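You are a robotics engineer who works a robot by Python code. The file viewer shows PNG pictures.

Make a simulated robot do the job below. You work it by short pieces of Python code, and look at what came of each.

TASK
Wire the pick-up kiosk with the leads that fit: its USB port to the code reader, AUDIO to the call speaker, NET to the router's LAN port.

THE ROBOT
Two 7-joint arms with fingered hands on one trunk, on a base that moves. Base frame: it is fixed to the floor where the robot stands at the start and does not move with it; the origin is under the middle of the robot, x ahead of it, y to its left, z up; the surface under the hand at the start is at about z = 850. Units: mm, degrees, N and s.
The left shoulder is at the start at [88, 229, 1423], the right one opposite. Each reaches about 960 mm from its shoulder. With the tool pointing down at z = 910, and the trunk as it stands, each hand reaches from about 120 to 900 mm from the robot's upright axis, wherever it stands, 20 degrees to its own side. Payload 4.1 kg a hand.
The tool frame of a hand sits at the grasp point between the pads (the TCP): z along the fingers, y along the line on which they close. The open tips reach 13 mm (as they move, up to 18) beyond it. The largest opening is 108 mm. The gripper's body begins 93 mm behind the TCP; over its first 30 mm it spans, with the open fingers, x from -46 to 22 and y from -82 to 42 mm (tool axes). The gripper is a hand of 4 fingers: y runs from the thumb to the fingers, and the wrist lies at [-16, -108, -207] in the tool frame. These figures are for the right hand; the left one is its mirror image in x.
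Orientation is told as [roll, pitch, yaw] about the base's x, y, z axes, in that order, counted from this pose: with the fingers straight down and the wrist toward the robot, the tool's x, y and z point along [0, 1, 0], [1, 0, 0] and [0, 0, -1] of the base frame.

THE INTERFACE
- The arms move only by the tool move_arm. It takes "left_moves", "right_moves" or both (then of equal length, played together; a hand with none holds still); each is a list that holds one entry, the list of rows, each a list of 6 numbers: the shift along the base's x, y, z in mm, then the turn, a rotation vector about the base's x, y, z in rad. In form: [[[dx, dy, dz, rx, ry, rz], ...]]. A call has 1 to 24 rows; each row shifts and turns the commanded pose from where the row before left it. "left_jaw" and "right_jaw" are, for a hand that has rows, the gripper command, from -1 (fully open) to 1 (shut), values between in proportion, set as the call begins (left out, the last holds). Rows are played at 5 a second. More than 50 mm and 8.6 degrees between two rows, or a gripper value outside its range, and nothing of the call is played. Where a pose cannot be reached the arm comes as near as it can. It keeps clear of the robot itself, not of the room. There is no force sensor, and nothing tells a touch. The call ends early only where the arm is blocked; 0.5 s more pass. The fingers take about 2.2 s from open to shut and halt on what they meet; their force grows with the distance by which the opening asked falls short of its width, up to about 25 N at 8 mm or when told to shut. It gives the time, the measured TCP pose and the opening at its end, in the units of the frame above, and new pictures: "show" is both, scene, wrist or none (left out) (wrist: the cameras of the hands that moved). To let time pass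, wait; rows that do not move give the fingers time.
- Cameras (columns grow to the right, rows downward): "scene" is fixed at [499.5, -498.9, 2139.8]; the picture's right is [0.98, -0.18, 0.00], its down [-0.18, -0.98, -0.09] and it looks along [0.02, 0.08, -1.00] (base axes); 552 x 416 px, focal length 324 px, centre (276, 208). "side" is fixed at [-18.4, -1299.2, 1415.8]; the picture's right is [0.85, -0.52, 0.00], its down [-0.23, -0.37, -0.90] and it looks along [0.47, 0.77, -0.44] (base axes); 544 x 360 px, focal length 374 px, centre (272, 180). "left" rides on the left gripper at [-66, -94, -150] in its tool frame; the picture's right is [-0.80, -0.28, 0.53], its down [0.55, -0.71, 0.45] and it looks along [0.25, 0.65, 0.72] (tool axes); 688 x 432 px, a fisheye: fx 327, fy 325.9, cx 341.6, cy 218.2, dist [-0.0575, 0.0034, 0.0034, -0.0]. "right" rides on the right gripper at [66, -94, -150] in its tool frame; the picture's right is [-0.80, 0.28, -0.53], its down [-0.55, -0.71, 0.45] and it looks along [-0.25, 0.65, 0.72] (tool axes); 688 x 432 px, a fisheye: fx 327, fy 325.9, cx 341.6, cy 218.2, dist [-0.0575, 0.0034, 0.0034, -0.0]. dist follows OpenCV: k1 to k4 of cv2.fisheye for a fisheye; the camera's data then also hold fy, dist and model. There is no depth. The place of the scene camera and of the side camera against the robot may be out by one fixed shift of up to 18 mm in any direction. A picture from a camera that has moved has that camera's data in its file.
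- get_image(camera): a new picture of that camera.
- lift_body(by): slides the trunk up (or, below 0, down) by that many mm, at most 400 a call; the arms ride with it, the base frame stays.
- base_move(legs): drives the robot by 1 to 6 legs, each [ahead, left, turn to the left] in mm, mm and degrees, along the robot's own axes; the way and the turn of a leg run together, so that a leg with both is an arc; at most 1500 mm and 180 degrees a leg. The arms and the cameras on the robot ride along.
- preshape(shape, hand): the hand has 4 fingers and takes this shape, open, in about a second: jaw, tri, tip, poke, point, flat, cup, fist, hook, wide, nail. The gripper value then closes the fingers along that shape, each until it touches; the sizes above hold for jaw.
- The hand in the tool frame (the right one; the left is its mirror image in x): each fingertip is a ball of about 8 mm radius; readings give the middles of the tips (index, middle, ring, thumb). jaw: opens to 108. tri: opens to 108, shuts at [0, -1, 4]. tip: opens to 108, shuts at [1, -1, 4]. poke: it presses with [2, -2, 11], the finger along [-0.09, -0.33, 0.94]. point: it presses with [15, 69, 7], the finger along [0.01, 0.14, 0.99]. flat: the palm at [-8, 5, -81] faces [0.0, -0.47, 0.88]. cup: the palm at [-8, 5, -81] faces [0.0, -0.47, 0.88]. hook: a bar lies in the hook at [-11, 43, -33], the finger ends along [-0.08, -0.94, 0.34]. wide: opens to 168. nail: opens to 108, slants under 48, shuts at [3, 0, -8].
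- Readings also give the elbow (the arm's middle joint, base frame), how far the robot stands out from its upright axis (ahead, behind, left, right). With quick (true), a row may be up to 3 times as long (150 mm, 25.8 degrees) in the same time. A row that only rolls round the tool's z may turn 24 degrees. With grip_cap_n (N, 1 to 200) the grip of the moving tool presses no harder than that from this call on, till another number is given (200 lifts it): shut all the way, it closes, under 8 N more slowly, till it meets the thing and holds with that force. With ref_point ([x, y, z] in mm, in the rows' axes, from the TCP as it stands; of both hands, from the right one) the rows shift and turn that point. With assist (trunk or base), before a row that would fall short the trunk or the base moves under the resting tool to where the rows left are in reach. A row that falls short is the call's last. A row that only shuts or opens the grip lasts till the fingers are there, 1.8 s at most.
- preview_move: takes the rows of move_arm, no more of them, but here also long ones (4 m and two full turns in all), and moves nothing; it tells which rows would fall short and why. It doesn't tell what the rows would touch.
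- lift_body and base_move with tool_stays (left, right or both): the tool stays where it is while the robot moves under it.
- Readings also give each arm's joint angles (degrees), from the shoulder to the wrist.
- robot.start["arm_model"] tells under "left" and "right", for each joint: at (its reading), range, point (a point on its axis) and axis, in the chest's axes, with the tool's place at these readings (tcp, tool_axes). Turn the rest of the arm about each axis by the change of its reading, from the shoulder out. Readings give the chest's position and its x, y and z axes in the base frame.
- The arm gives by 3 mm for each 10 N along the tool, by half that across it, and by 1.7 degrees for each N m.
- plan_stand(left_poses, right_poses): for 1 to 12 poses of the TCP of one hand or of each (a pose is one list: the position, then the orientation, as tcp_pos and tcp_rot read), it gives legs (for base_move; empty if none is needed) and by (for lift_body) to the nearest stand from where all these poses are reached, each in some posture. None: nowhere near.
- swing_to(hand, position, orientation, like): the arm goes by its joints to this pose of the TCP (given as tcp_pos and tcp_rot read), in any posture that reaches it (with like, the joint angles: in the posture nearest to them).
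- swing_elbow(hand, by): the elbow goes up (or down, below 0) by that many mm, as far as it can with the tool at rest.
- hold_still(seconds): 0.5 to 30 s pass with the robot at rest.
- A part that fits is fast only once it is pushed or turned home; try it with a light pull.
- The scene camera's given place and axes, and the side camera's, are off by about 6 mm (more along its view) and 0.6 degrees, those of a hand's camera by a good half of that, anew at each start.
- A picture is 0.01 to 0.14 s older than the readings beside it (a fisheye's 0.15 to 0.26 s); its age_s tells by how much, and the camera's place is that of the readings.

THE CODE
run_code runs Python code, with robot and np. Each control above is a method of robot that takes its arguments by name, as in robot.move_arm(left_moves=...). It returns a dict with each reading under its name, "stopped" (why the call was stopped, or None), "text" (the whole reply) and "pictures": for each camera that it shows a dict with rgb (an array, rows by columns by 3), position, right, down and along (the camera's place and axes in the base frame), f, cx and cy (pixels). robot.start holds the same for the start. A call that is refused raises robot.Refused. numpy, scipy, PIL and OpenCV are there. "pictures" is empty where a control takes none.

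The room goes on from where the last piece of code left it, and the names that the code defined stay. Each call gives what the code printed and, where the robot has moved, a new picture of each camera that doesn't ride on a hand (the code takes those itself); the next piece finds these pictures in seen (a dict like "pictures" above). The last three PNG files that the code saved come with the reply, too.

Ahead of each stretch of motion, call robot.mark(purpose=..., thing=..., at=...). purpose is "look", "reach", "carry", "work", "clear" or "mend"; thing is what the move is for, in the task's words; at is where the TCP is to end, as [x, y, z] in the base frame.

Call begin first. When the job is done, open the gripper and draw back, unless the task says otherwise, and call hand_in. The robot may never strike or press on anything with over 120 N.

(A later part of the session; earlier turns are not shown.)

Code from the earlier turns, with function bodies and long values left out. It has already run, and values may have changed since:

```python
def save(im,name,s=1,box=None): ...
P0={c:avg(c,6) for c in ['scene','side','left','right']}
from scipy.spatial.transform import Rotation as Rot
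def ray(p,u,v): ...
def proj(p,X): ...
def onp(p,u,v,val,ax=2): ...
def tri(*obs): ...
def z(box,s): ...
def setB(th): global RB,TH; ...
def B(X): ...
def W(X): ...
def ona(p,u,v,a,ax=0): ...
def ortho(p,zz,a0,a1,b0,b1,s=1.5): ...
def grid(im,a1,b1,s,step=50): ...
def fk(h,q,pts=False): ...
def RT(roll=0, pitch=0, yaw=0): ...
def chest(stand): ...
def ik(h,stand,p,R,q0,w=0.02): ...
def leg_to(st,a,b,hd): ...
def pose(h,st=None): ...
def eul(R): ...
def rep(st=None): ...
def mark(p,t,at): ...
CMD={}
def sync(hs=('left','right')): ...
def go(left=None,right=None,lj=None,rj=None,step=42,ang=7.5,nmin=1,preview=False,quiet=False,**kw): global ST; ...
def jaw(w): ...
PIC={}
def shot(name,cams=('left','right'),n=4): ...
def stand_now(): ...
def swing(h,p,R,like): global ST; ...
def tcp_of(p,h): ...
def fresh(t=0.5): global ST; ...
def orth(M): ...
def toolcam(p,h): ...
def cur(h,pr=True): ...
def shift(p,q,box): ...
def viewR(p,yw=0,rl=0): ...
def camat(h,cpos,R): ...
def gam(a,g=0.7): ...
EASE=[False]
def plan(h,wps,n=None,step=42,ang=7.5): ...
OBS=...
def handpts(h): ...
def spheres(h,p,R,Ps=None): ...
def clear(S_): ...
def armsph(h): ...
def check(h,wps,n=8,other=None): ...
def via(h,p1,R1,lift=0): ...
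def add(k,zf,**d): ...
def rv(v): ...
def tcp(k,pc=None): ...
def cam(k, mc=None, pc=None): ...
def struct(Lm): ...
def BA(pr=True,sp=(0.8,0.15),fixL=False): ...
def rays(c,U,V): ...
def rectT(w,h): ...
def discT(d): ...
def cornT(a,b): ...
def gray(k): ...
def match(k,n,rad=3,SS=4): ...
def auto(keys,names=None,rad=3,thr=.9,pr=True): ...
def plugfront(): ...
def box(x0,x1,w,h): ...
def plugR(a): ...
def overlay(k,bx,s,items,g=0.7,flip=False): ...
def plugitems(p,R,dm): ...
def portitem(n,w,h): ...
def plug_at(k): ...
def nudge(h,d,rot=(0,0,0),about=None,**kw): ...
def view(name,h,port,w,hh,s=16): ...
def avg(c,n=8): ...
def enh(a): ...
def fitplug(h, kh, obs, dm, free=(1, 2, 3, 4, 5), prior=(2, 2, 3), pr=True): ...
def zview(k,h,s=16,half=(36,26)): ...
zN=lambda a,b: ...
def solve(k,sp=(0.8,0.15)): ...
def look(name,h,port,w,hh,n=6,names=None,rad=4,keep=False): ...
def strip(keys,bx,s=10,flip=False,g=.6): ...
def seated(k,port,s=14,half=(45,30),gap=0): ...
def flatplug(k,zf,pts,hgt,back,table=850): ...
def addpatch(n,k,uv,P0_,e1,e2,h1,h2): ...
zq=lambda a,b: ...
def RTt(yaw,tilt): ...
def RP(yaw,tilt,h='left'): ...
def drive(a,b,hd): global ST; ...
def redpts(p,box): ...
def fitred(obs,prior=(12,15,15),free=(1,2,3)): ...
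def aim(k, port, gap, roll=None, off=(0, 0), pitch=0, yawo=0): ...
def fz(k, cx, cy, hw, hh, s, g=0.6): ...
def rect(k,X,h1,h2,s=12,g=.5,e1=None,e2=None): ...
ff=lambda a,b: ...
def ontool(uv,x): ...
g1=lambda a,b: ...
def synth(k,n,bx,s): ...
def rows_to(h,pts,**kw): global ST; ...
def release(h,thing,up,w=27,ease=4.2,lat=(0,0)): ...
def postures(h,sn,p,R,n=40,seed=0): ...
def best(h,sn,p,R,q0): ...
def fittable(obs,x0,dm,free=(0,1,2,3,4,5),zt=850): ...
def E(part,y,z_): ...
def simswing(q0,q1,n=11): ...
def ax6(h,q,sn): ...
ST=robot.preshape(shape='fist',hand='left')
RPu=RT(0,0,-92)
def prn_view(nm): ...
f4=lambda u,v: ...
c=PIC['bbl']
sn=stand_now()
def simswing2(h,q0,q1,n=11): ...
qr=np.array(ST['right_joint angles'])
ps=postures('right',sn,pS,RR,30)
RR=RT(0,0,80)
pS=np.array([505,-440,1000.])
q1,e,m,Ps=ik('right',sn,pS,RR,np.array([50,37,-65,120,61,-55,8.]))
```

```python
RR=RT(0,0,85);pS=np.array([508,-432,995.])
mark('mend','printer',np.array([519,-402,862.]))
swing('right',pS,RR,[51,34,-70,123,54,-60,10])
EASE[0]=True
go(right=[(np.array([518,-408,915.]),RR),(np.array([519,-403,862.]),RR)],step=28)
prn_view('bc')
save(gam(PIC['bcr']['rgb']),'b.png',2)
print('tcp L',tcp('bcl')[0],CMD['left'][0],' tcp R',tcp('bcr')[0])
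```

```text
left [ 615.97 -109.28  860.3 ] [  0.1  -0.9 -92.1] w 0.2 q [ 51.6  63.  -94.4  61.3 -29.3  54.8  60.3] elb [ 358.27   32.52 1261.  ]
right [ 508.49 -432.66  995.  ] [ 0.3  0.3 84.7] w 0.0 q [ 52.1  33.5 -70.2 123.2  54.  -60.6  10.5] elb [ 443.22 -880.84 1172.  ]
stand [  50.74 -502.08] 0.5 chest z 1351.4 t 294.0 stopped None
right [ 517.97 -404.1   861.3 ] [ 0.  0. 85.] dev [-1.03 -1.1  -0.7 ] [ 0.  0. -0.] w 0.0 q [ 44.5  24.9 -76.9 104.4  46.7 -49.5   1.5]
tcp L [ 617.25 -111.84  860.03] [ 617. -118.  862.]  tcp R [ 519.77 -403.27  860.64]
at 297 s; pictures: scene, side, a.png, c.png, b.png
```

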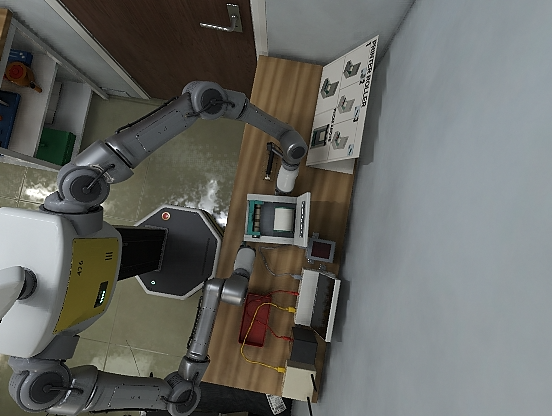

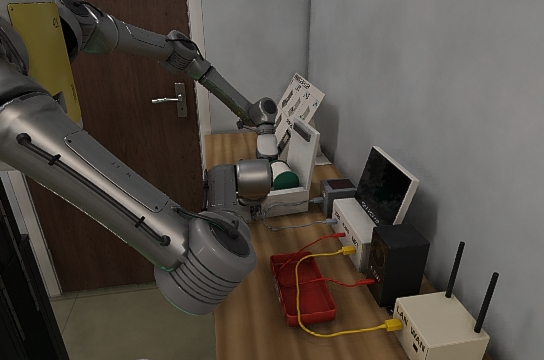

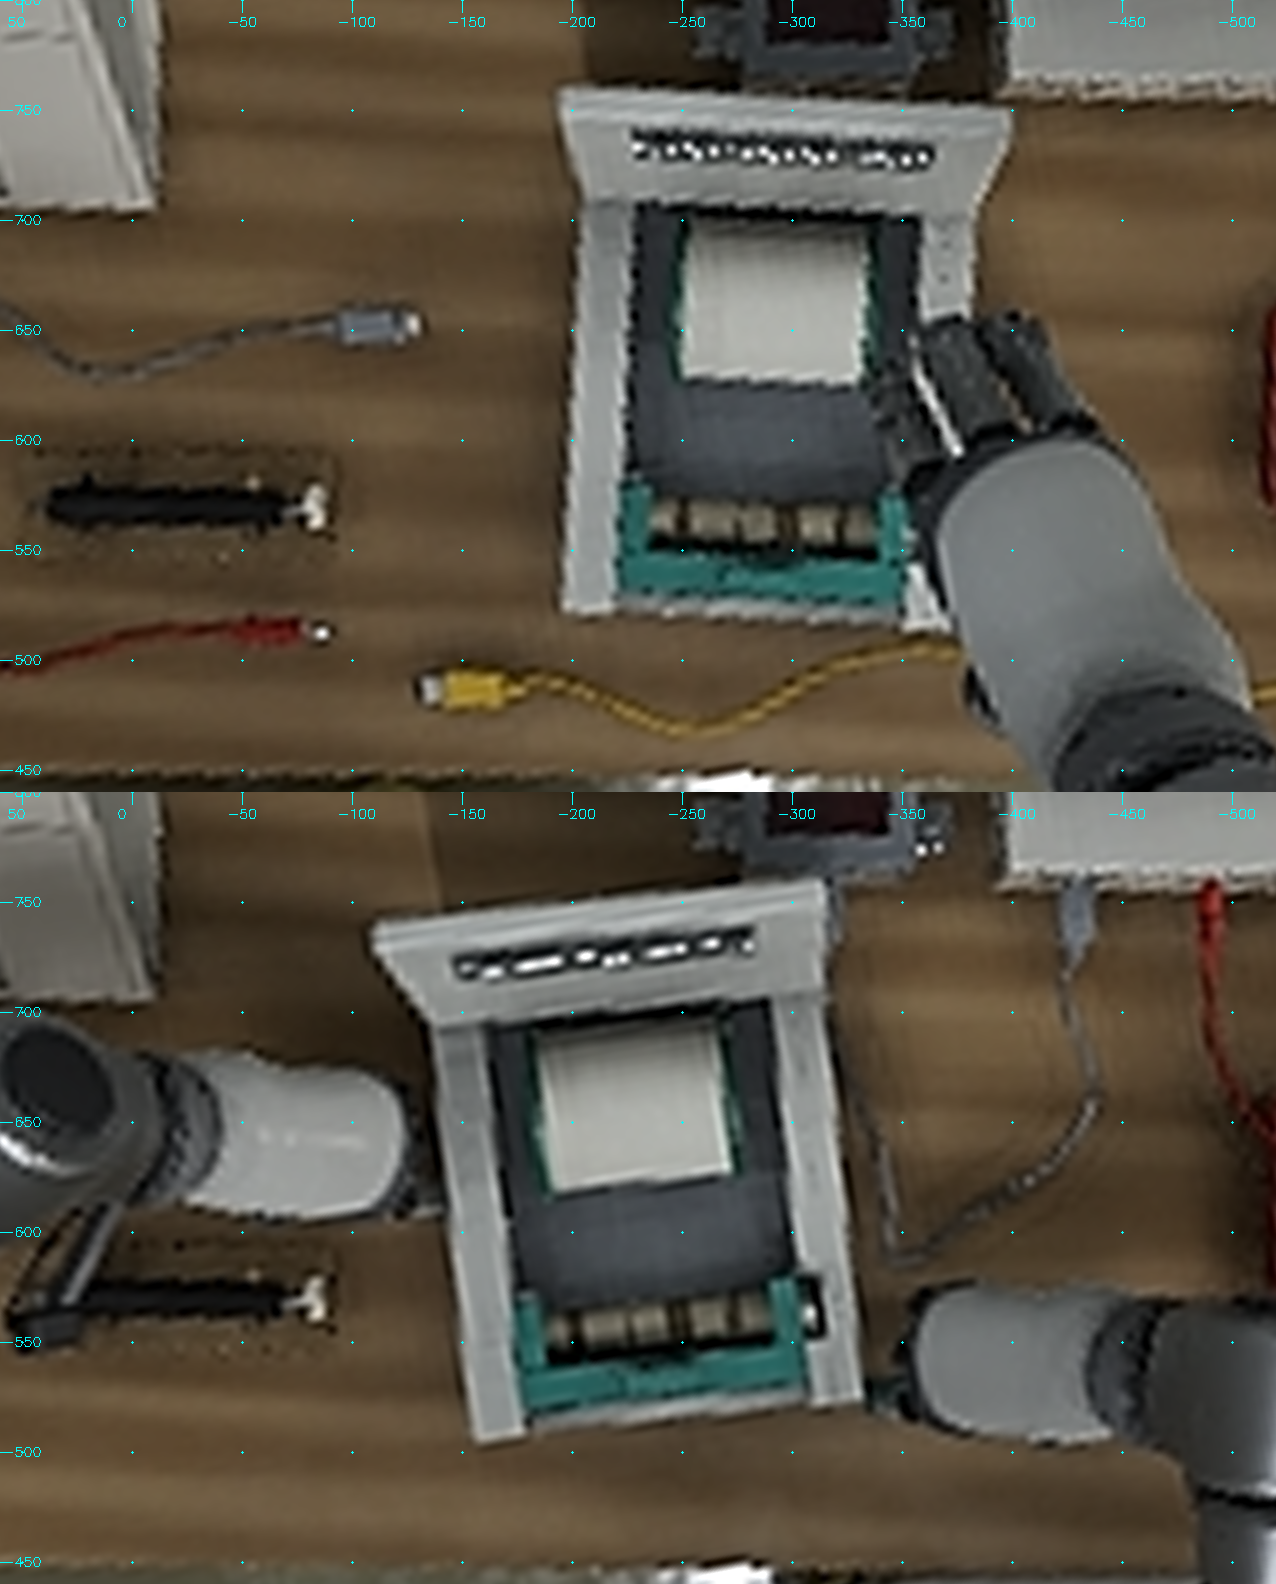

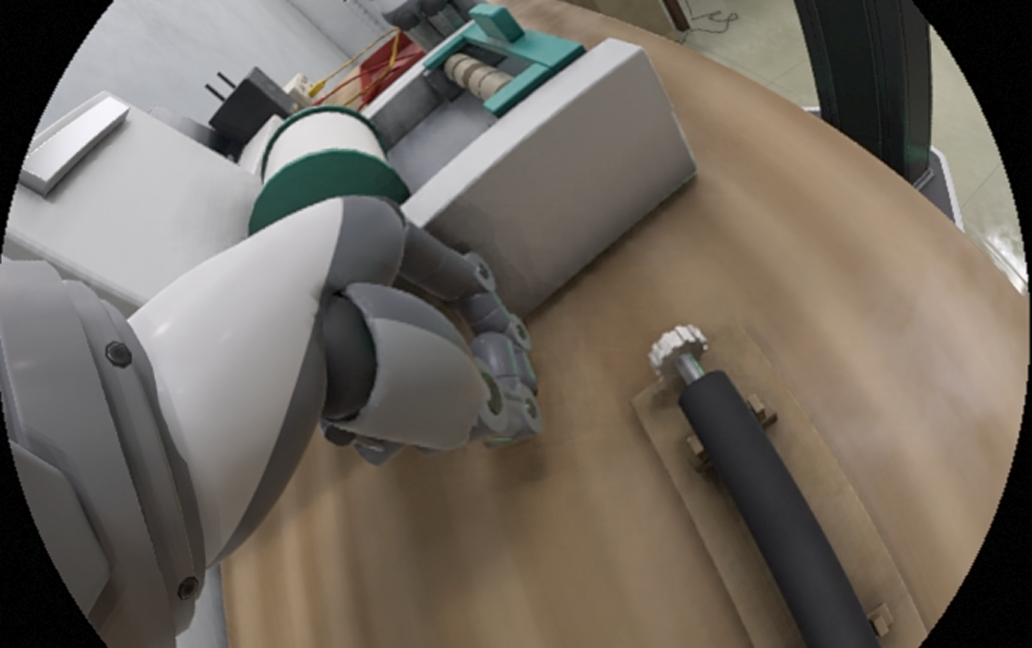

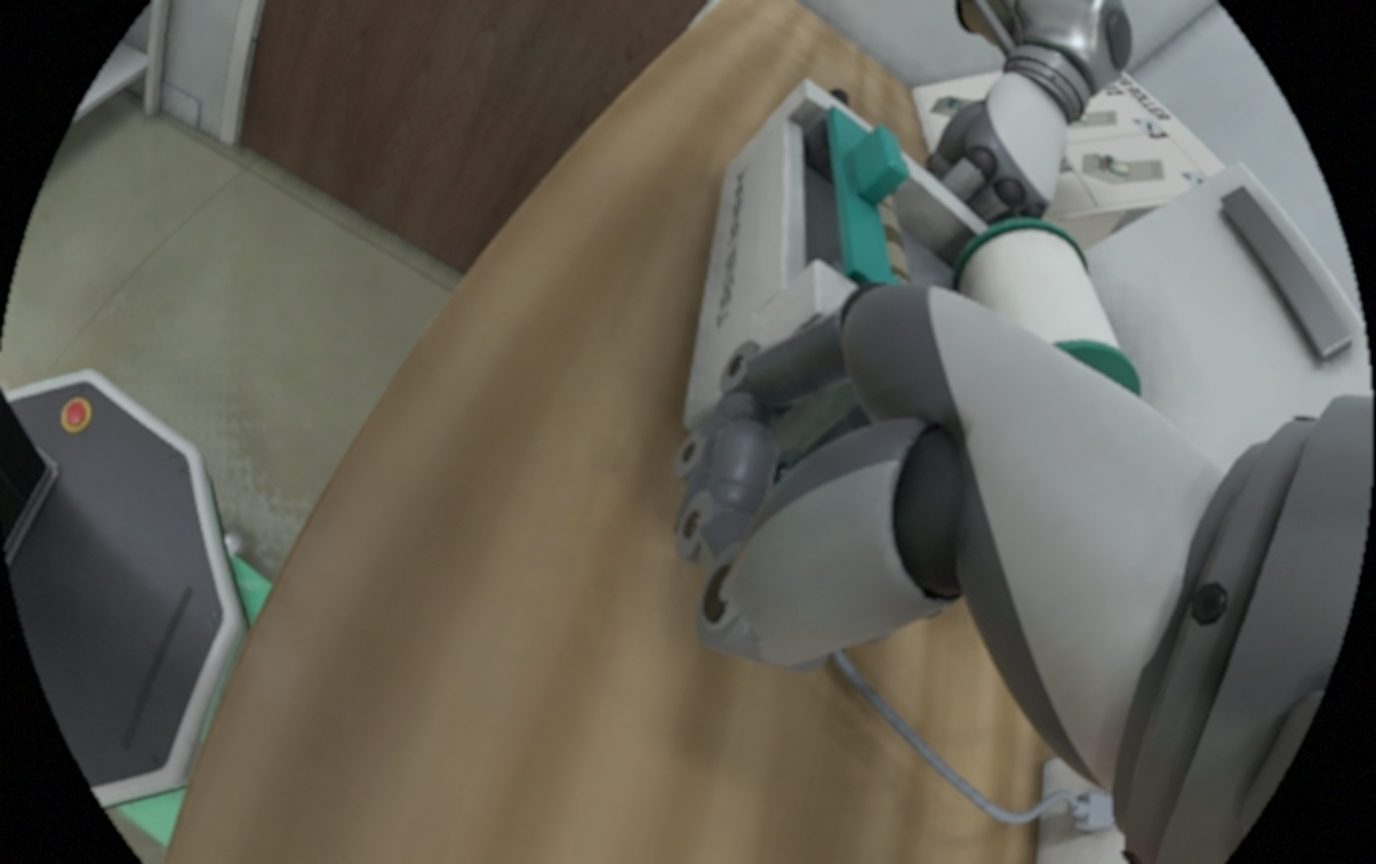

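```python
def rows2(Lp,Rp_,**kw):
    global ST
    a={}
    for h,pts in (('left',Lp),('right',Rp_)):
        p=CMD[h][0];rows=[]
        for q in pts: q=np.array(q,float);rows.append([*map(float,W(q-p)),0.,0.,0.]);p=q
        a[h+'_moves']=[rows]
    ST=robot.move_arm(**a,**kw)
    if ST['stopped']: print('STOPPED',ST['stopped'],ST['text']);sync()
    else:
        for h,pts in (('left',Lp),('right',Rp_)): CMD[h]=(np.array(pts[-1],float),CMD[h][1])
    for h in ('left','right'): print(h,pose(h)[0],'dev',pose(h)[0]-CMD[h][0])
mark('mend','printer',np.array([499,-375,862.]))
L0=CMD['left'][0];L1=np.array([613,-114.5,862.]);R0_=np.array([530,-393,862.]);R1_=np.array([499,-375,862.])
us=[.15,.33,.52,.7,.87,1]
rows2([L0,L0,L0]+[L0+(L1-L0)*u for u in us],[(526,-402,862),(530,-398,862),R0_]+[R0_+(R1_-R0_)*u for u in us])
prn_view('bd')
save(gam(PIC['bdr']['rgb']),'b.png',1.5)
s=avg('side',6);save(gam(s['rgb']),'c.png',8,(230,150,370,260))
print('tcp L',tcp('bdl')[0],CMD['left'][0],' tcp R',tcp('bdr')[0])
```

```text
left [ 614.65 -106.58  861.8 ] dev [ 1.65  7.92 -0.2 ]
right [ 503.13 -379.84  860.5 ] dev [ 4.13 -4.84 -1.5 ]
tcp L [ 615.73 -107.71  862.53] [ 613.  -114.5  862. ]  tcp R [ 503.03 -378.57  860.54]
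at 299 s; pictures: scene, side, a.png, b.png, c.png
```

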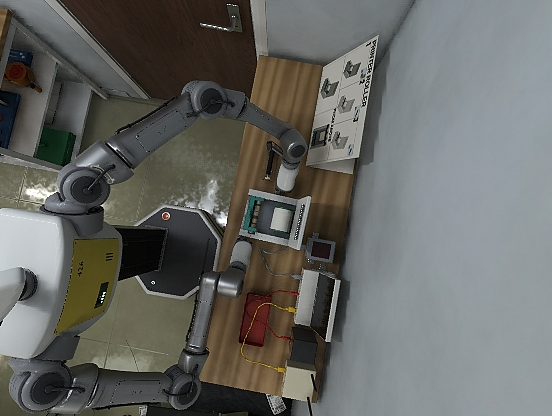

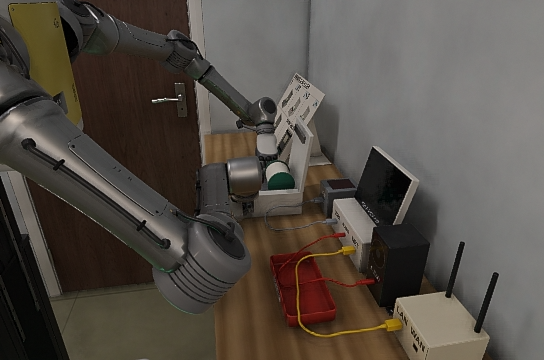

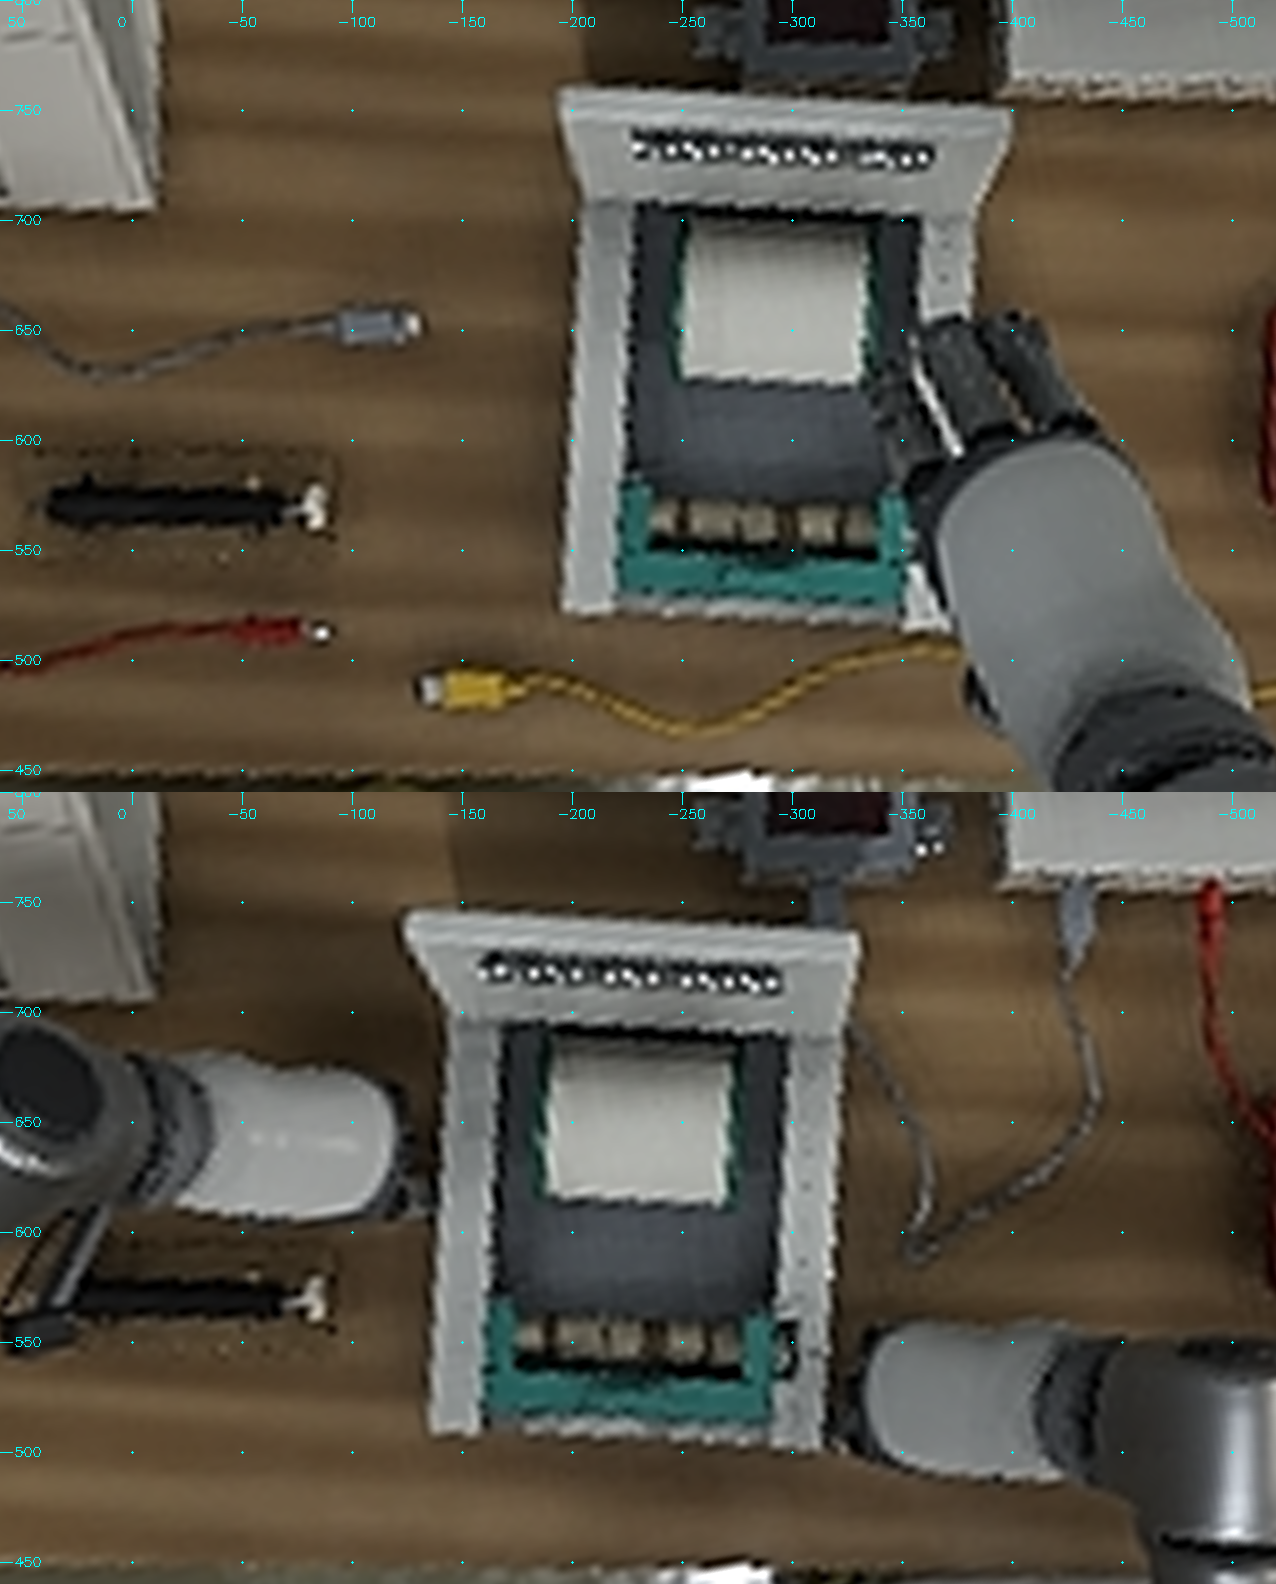

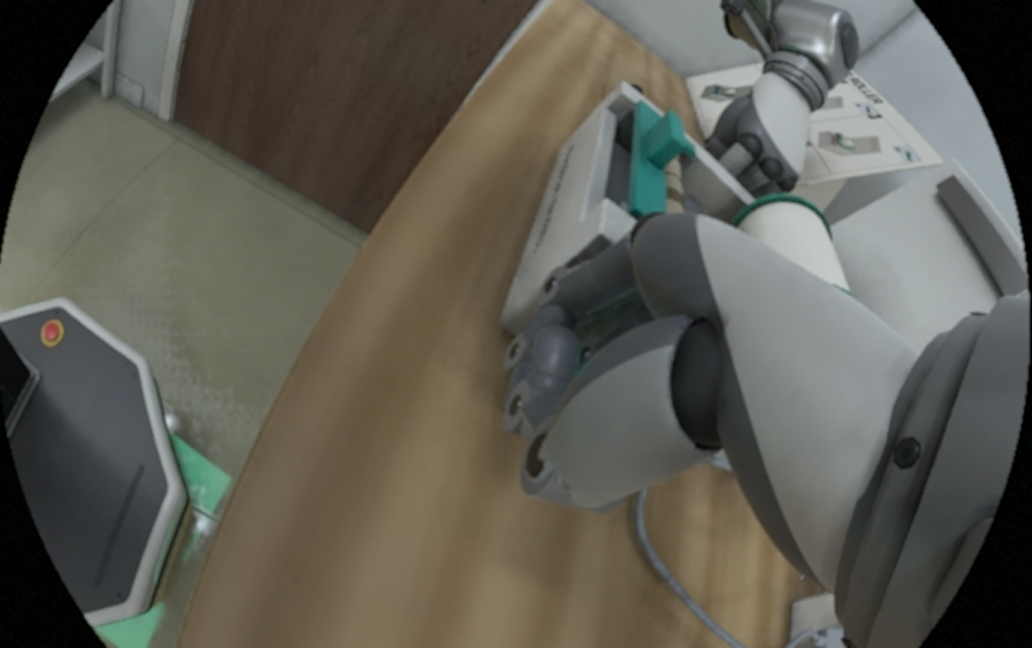

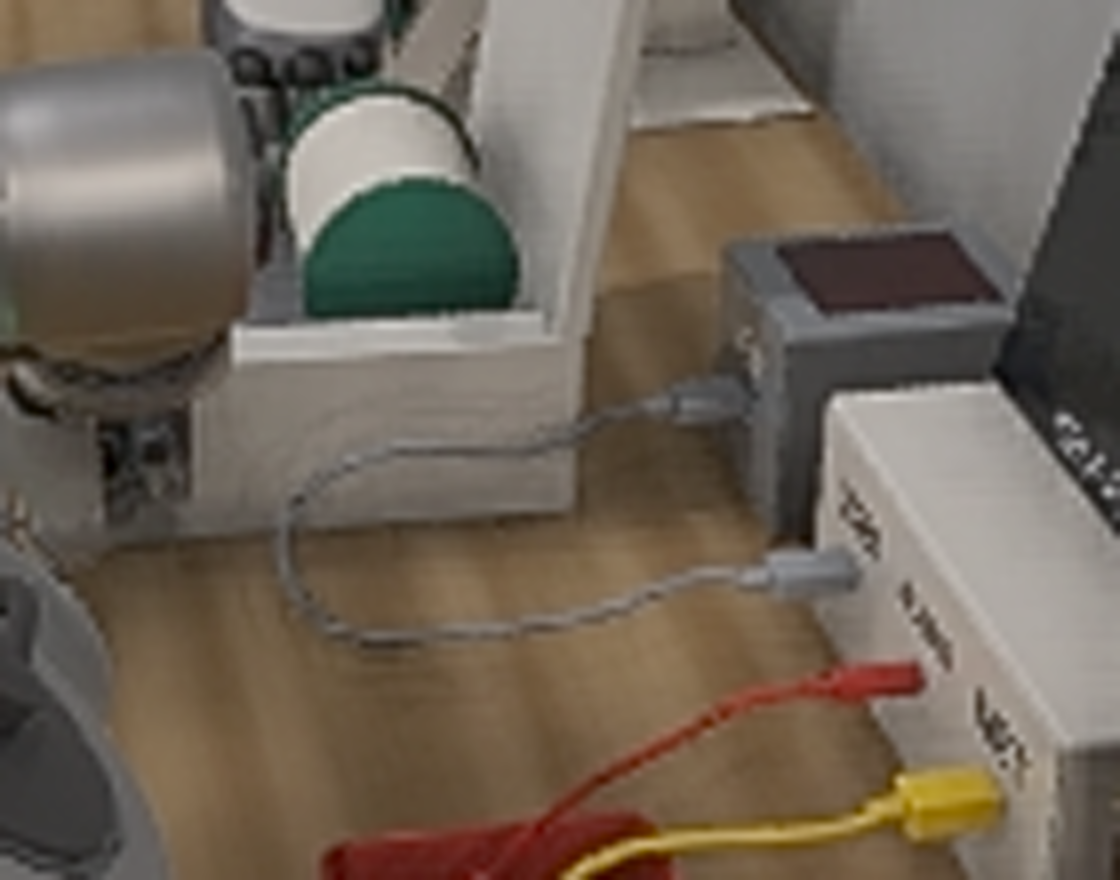

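```python
L0=CMD['left'][0];R0_=CMD['right'][0]
L1=np.array([601,-153,862.]);R1_=np.array([487.5,-412,862.])
mark('carry','printer',L1)
us=np.array([.1,.27,.46,.65,.84,1]);ua=np.array([.2,.42,.62,.8,.93,1])
f=lambda p0,p1:[p0+(p1-p0)*np.array([a_,u,0]) for u,a_ in zip(us,ua)]
rows2(f(L0,L1),f(R0_,R1_))
prn_view('be')
save(gam(PIC['ber']['rgb']),'b.png',1.5)
s=avg('side',6);save(gam(s['rgb']),'c.png',8,(230,150,370,260))
print('tcp L',tcp('bel')[0],CMD['left'][0],' tcp R',tcp('ber')[0])
```

```text
left [ 601.83 -142.24  860.8 ] dev [ 0.83 10.76 -1.2 ]
right [ 487.21 -415.79  862.6 ] dev [-0.29 -3.79  0.6 ]
tcp L [ 603.57 -144.86  859.84] [ 601. -153.  862.]  tcp R [ 487.77 -414.9   862.53]
at 301 s; pictures: scene, side, a.png, b.png, c.png
```

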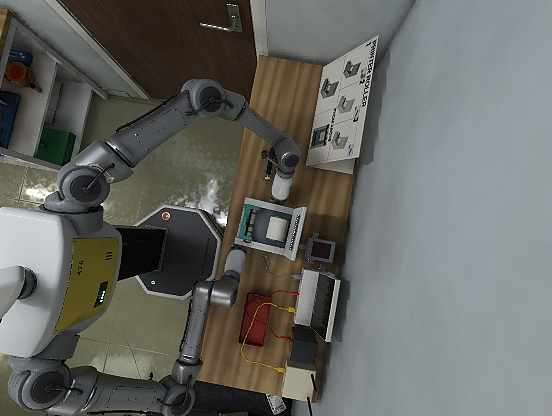

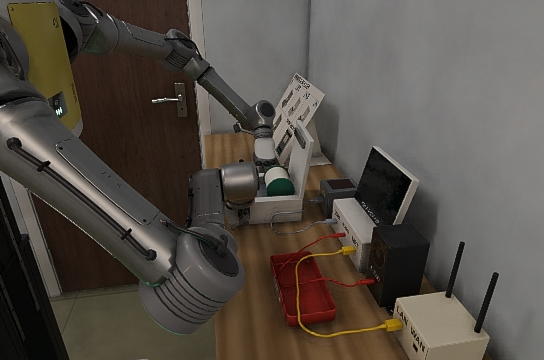

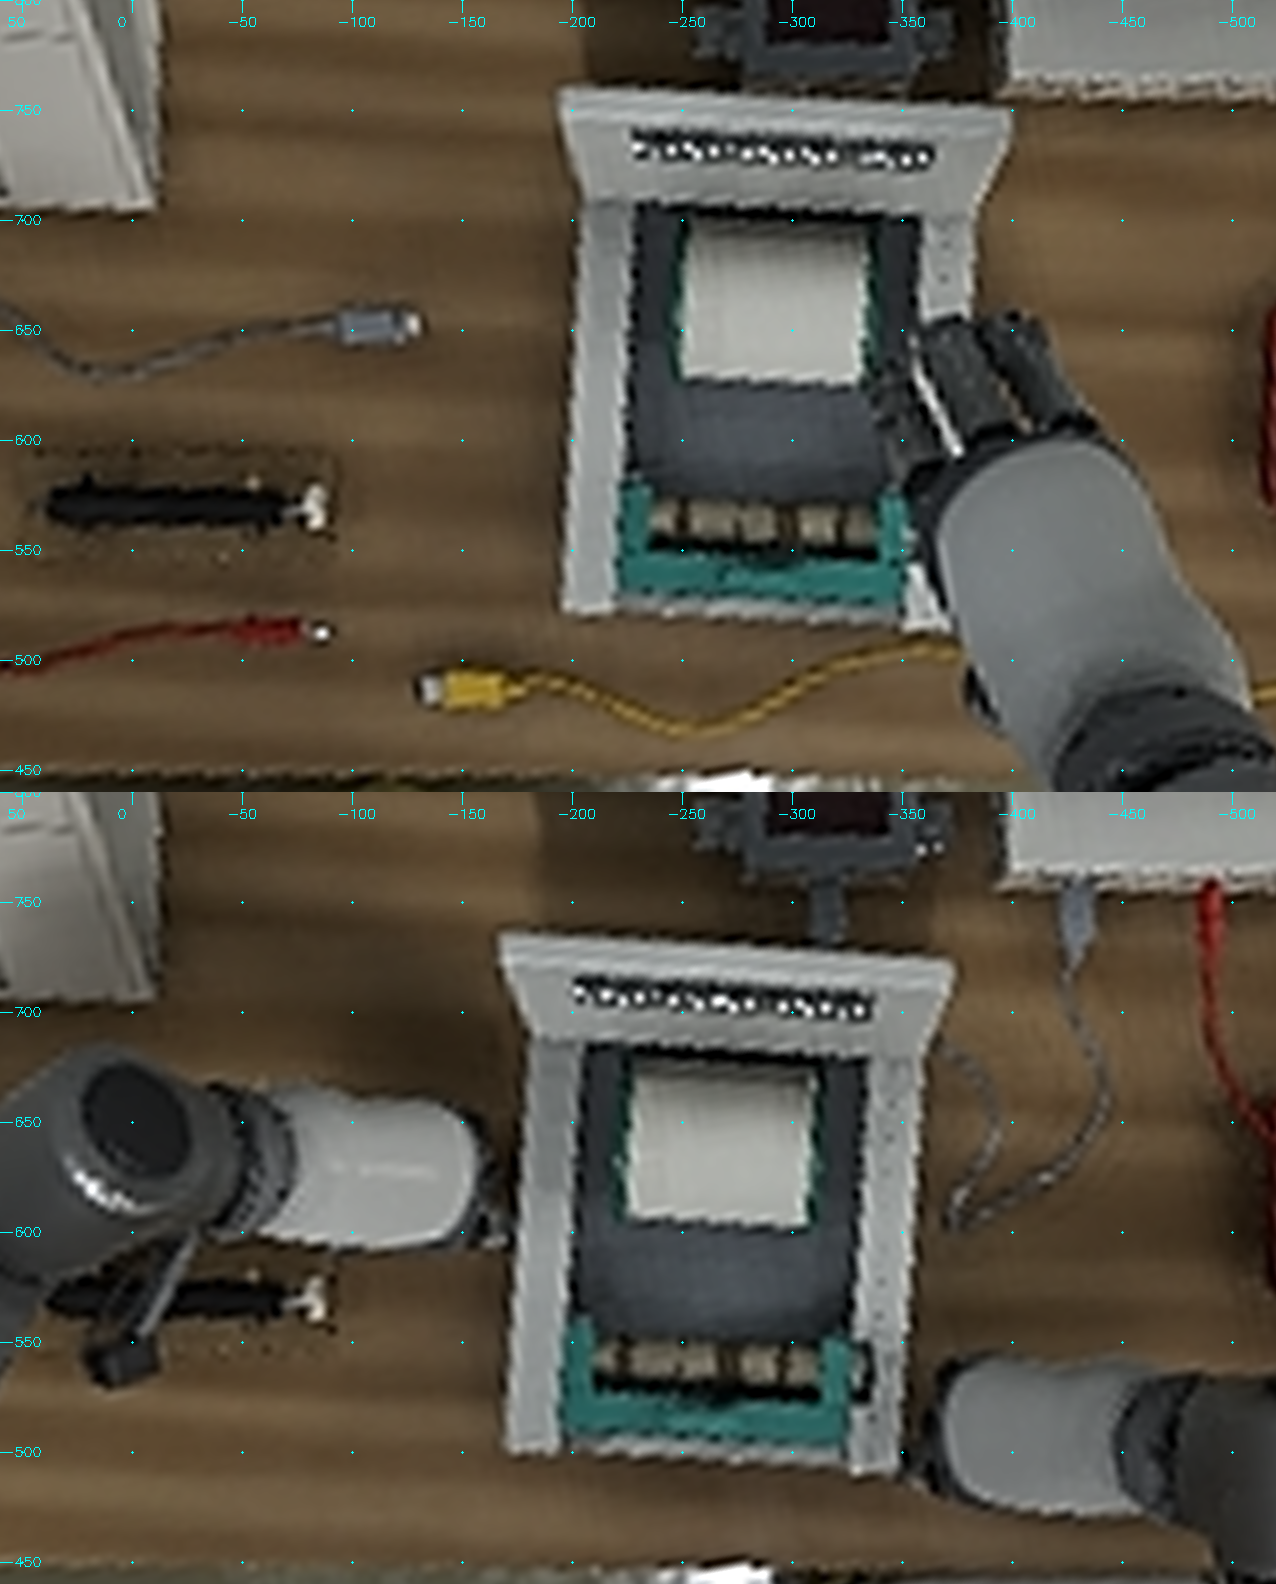

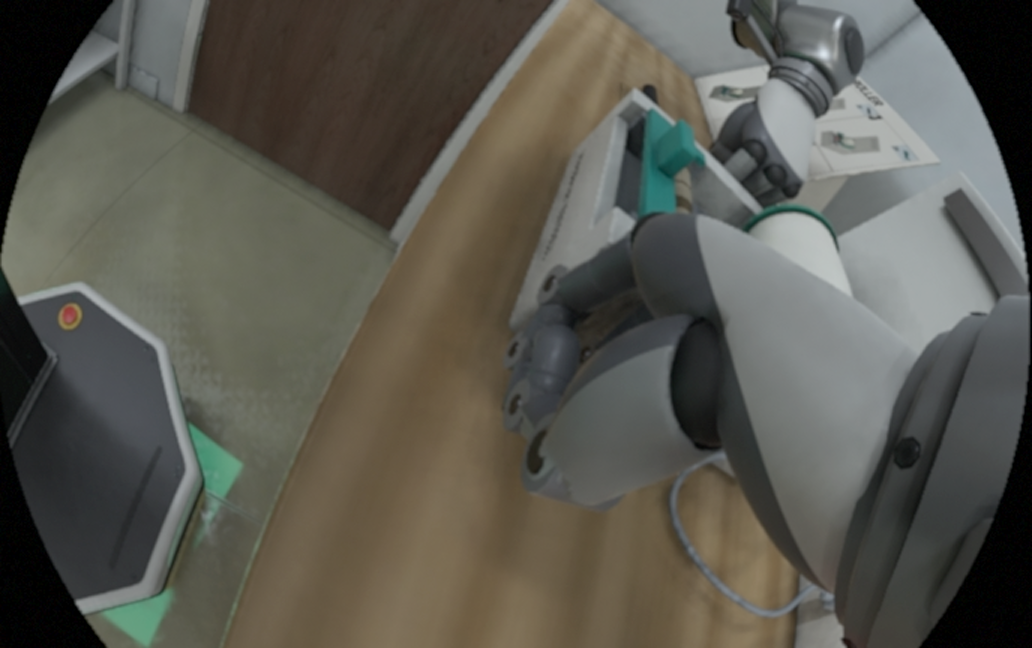

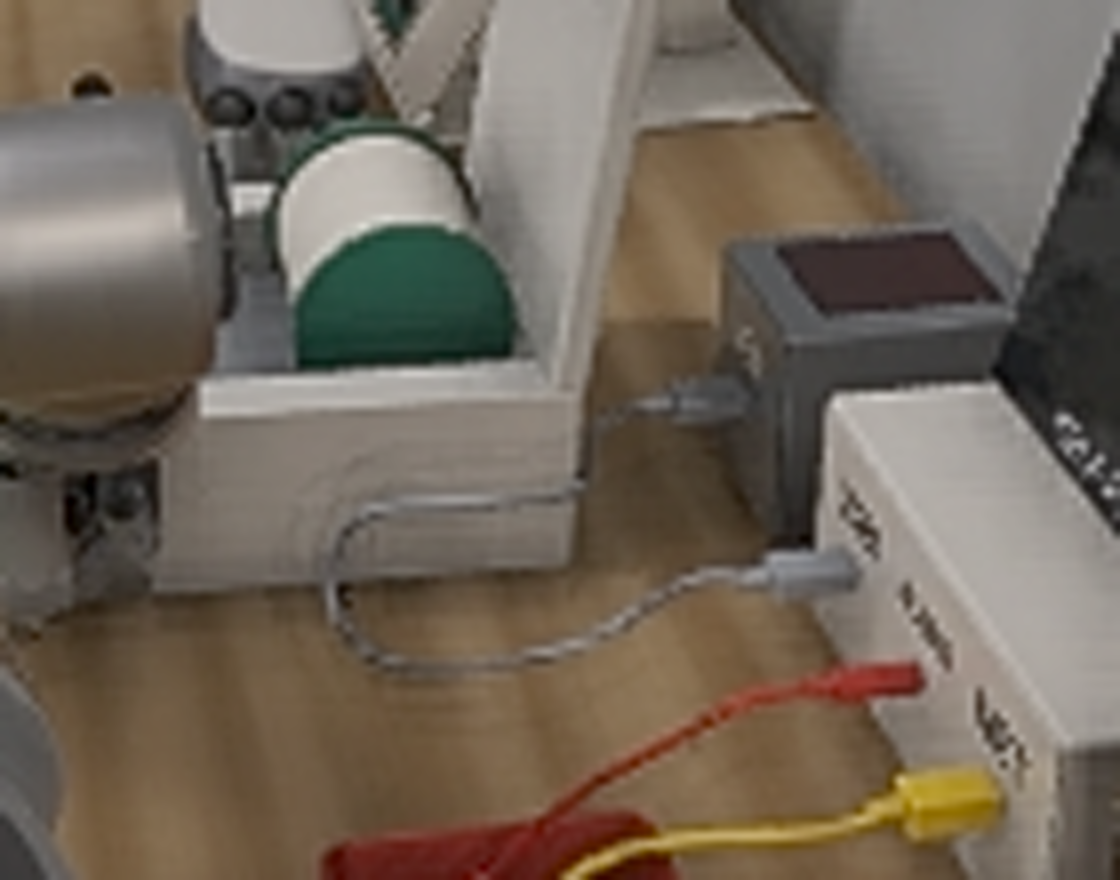

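```python
EASE[0]=True
wl=[(np.array([603,-133,872.]),RPu),(np.array([592,-120,945.]),RT(0,0,-88)),(np.array([430,-130,1060.]),RT(0,0,-35))]
wr=[(np.array([487,-428,872.]),RR),(np.array([480,-445,945.]),RT(0,0,78)),(np.array([440,-600,1060.]),RT(0,0,25))]
OBS['prn']=[478,688,-376,-186,850,922];OBS['roll']=[590,675,-325,-230,900,968];OBS['lid']=[662,705,-376,-196,920,1088]
check('left',wl,9);check('right',wr,9)
go(left=wl,right=wr,preview=True)
```

```text
[ 602. -127.  890.] [ 50.  67. -88.  69. -38.  53.  69.] err 0.0 mrg 59 [(9, 'sheet', 18), (14, 'prn', 8)] arms 214
[ 594. -120.  938.] [ 50.  73. -83.  76. -41.  54.  76.] err 0.0 mrg 61 [(22, 'sheet', 18), (43, 'prn', 5)] arms 222
[ 584. -120.  965.] [ 48.  77. -79.  83. -43.  50.  84.] err 0.0 mrg 61 [(51, 'sheet', 18), (53, 'lid', 12)] arms 223
[ 569. -120.  990.] [ 46.  83. -77.  91. -45.  44.  93.] err 0.0 mrg 53 [(64, 'lid', 12), (83, 'prn', 0)] arms 226
[ 549. -121. 1013.] [ 46.  89. -77.  98. -46.  38. 102.] err 0.0 mrg 46 [(81, 'lid', 12), (100, 'roll', 5)] arms 231
[ 526. -122. 1032.] [ 46.  95. -78. 106. -48.  30. 111.] err 0.0 mrg 38 [(101, 'lid', 9), (119, 'roll', 5)] arms 235
[ 498. -124. 1047.] [ 46. 100. -81. 114. -52.  23. 121.] err 0.0 mrg 30 [(126, 'lid', 9), (134, 'prn', 0)] arms 238
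[ 466. -126. 1057.] [ 46. 106. -83. 121. -61.  17. 136.] err 0.1 mrg 23 [(142, 'prn', 0), (156, 'lid', 9)] arms 241
[ 430. -130. 1060.] [ 37. 111. -74. 127. -80.  13. 162.] err 0.4 mrg 10 [(149, 'prn', 0), (186, 'roll', 5)] arms 245
[ 485. -435.  894.] [ 41.  30. -75. 116.  42. -55.   8.] err 0.0 mrg 28 [(17, 'prn', 5), (43, 'table', 0)] arms 221
[ 481. -443.  940.] [ 42.  32. -73. 123.  40. -61.  16.] err 0.0 mrg 21 [(45, 'prn', 5), (89, 'table', 0)] arms 233
[ 476. -457.  967.] [ 42.  34. -72. 128.  35. -65.  25.] err 0.0 mrg 16 [(75, 'prn', 5), (116, 'table', 0)] arms 253
[ 471. -473.  991.] [ 43.  36. -73. 134.  31. -70.  36.] err 0.0 mrg 10 [(105, 'prn', 5), (140, 'table', 0)] arms 276
[ 466. -493. 1013.] [ 46.  40. -75. 139.  27. -73.  48.] err 0.1 mrg 5 [(135, 'prn', 5), (161, 'tray', 0)] arms 301
[ 460. -515. 1032.] [ 52.  45. -81. 144.  23. -75.  63.] err 0.1 mrg 0 [(165, 'prn', 5), (173, 'tray', 0)] arms 323
[ 454. -540. 1047.] [ 104.   41. -138.  144.   -0.  -55.  125.] err 0.3 mrg 0 [(186, 'tray', 0), (195, 'prn', 5)] arms 323
[ 447. -569. 1057.] [ 111.   40. -147.  144.   -5.  -51.  139.] err 15.8 mrg 0 [(197, 'tray', 0), (206, 'table', 0)] arms 328
[ 440. -600. 1060.] [ 107.   48. -147.  144.   -5.  -49.  137.] err 36.2 mrg 0 [(203, 'tray', 0), (209, 'table', 0)] arms 339
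14 right hand would fall short: row 11, 12, 13, 14 (row 11: joint 4, 6 at its end (1 is at the shoulder); short by 18.0 mm and 4.0 degrees; the last pose is in reach with the trunk moved by 50.0 mm; with assist the robot looks for a place from which the rows are in reach)
left fingertips at the last pose, as now bent (base frame): [[356.0, -282.0, 1071.0], [362.0, -260.0, 1122.0], [375.0, -247.0, 1128.0], [360.0, -286.0, 1084.0]]
right fingertips at the last pose, as now bent (base frame): [[208.0, -708.0, 1078.0], [198.0, -726.0, 1122.0], [196.0, -743.0, 1128.0], [222.0, -705.0, 1094.0]]
at 301 s; pictures: scene, side
```

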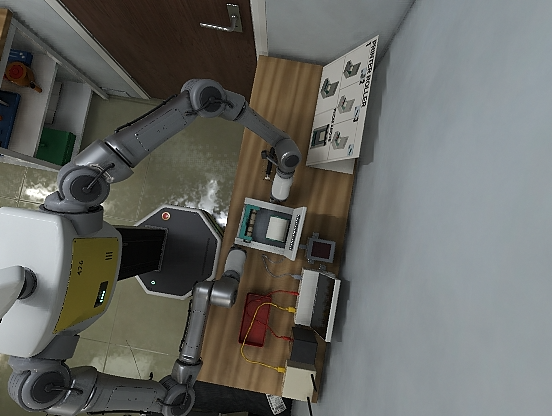

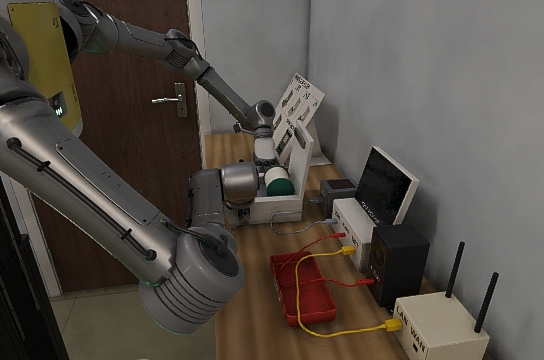

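```python
wl=[(np.array([603,-133,872.]),RPu),(np.array([592,-120,945.]),RT(0,0,-88)),(np.array([480,-110,1060.]),RT(0,0,-50))]
wr=[(np.array([487,-428,872.]),RR),(np.array([484,-445,945.]),RT(0,-3,78)),(np.array([510,-520,1060.]),RT(0,-22,35))]
check('right',wr,7)
go(left=wl,right=wr,preview=True)
```

```text
[ 486. -437.  902.] [ 41.  31. -74. 117.  41. -55.   9.] err 0.0 mrg 27 [(20, 'prn', 5), (52, 'table', 0)] arms 223
[ 484. -447.  950.] [ 40.  34. -71. 125.  38. -59.  16.] err 0.0 mrg 19 [(58, 'prn', 5), (99, 'table', 1)] arms 241
[ 485. -460.  982.] [ 38.  36. -69. 131.  29. -61.  26.] err 0.0 mrg 13 [(91, 'prn', 0), (131, 'table', 1)] arms 262
[ 488. -474. 1012.] [ 38.  39. -71. 135.  19. -62.  39.] err 0.0 mrg 9 [(124, 'prn', 0), (153, 'lid', 9)] arms 283
[ 493. -488. 1036.] [ 42.  44. -77. 139.   8. -63.  55.] err 0.1 mrg 5 [(153, 'prn', 0), (163, 'lid', 9)] arms 305
[ 501. -504. 1053.] [ 47.  47. -84. 141.  -2. -66.  71.] err 0.1 mrg 3 [(173, 'lid', 8), (178, 'prn', 0)] arms 326
[ 510. -520. 1060.] [ 47.  48. -87. 141. -10. -70.  80.] err 0.1 mrg 3 [(179, 'lid', 5), (182, 'tray', 1)] arms 339
13 every row is in reach
left fingertips at the last pose, as now bent (base frame): [[407.0, -280.0, 1071.0], [419.0, -260.0, 1122.0], [434.0, -251.0, 1128.0], [410.0, -285.0, 1084.0]]
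right fingertips at the last pose, as now bent (base frame): [[293.0, -659.0, 1078.0], [271.0, -682.0, 1114.0], [270.0, -700.0, 1119.0], [299.0, -655.0, 1098.0]]
at 301 s; pictures: scene, side
```

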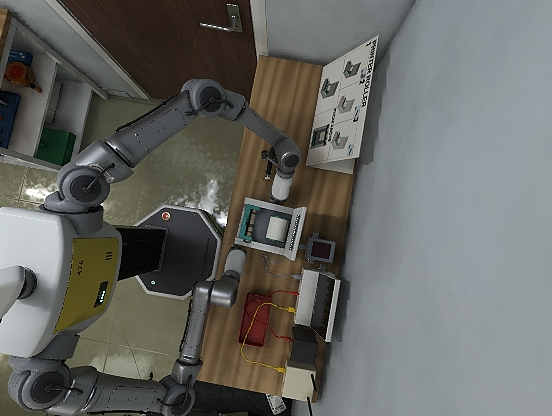

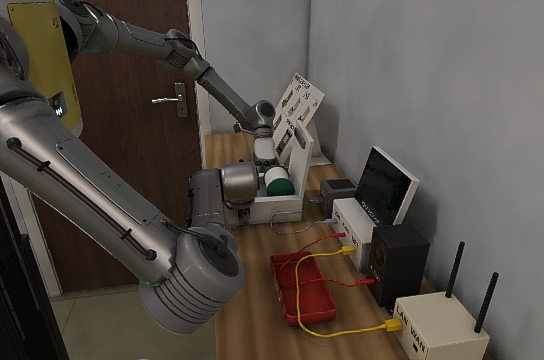

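```python
wr=[(np.array([487,-428,872.]),RR),(np.array([484,-445,945.]),RT(0,-3,78)),(np.array([505,-505,1040.]),RT(0,-20,45))]
mark('clear','printer',wl[-1][0])
go(left=wl,right=wr,step=36)
ST=robot.preshape(shape='jaw',hand='left')
ST=robot.preshape(shape='jaw',hand='right')
rep()
shot('bf',n=6)
sc=avg('scene',10);sd=avg('side',10)
A_=np.array(grid(ortho(P0['scene'],885,420,900,-920,250,1.2),900,250,1.2))
B_=np.array(grid(ortho(sc,885,420,900,-920,250,1.2),900,250,1.2))
save(np.vstack([A_,B_]),'a.png')
save(gam(sd['rgb']),'b.png',6,(220,130,470,360))
save(np.vstack([gam(PIC['bfl']['rgb']),gam(PIC['bfr']['rgb'])]),'c.png',1.8)
```

```text
left [ 479.75 -110.84 1061.  ] [  0.2  -0.  -50.1] dev [-0.25 -0.84  1.  ] [ 0.13 -0.15 -0.1 ] w 0.2 q [  61.3  105.2 -100.2  117.7  -44.6   20.1  112.5]
right [ 504.82 -506.63 1040.1 ] [  0.2 -19.9  45. ] dev [-0.18 -1.63  0.1 ] [0.06 0.2  0.07] w 0.0 q [ 21.4  35.1 -57.8 139.5   5.9 -66.4  38. ]
left [ 479.85 -110.81 1061.1 ] [  0.2  -0.  -50.1] w 104.9 q [  61.3  105.2 -100.1  117.7  -44.6   20.2  112.4] elb [ 172.98  107.7  1455.9 ]
right [ 504.92 -506.59 1040.1 ] [  0.2 -19.9  45. ] w 100.1 q [ 21.4  35.1 -57.8 139.5   5.9 -66.4  38. ] elb [ 279.6  -927.08 1057.9 ]
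stand [  50.74 -502.08] 0.4 chest z 1356.4 t 306.4 stopped None
at 306 s; pictures: scene, side, a.png, b.png, c.png
```

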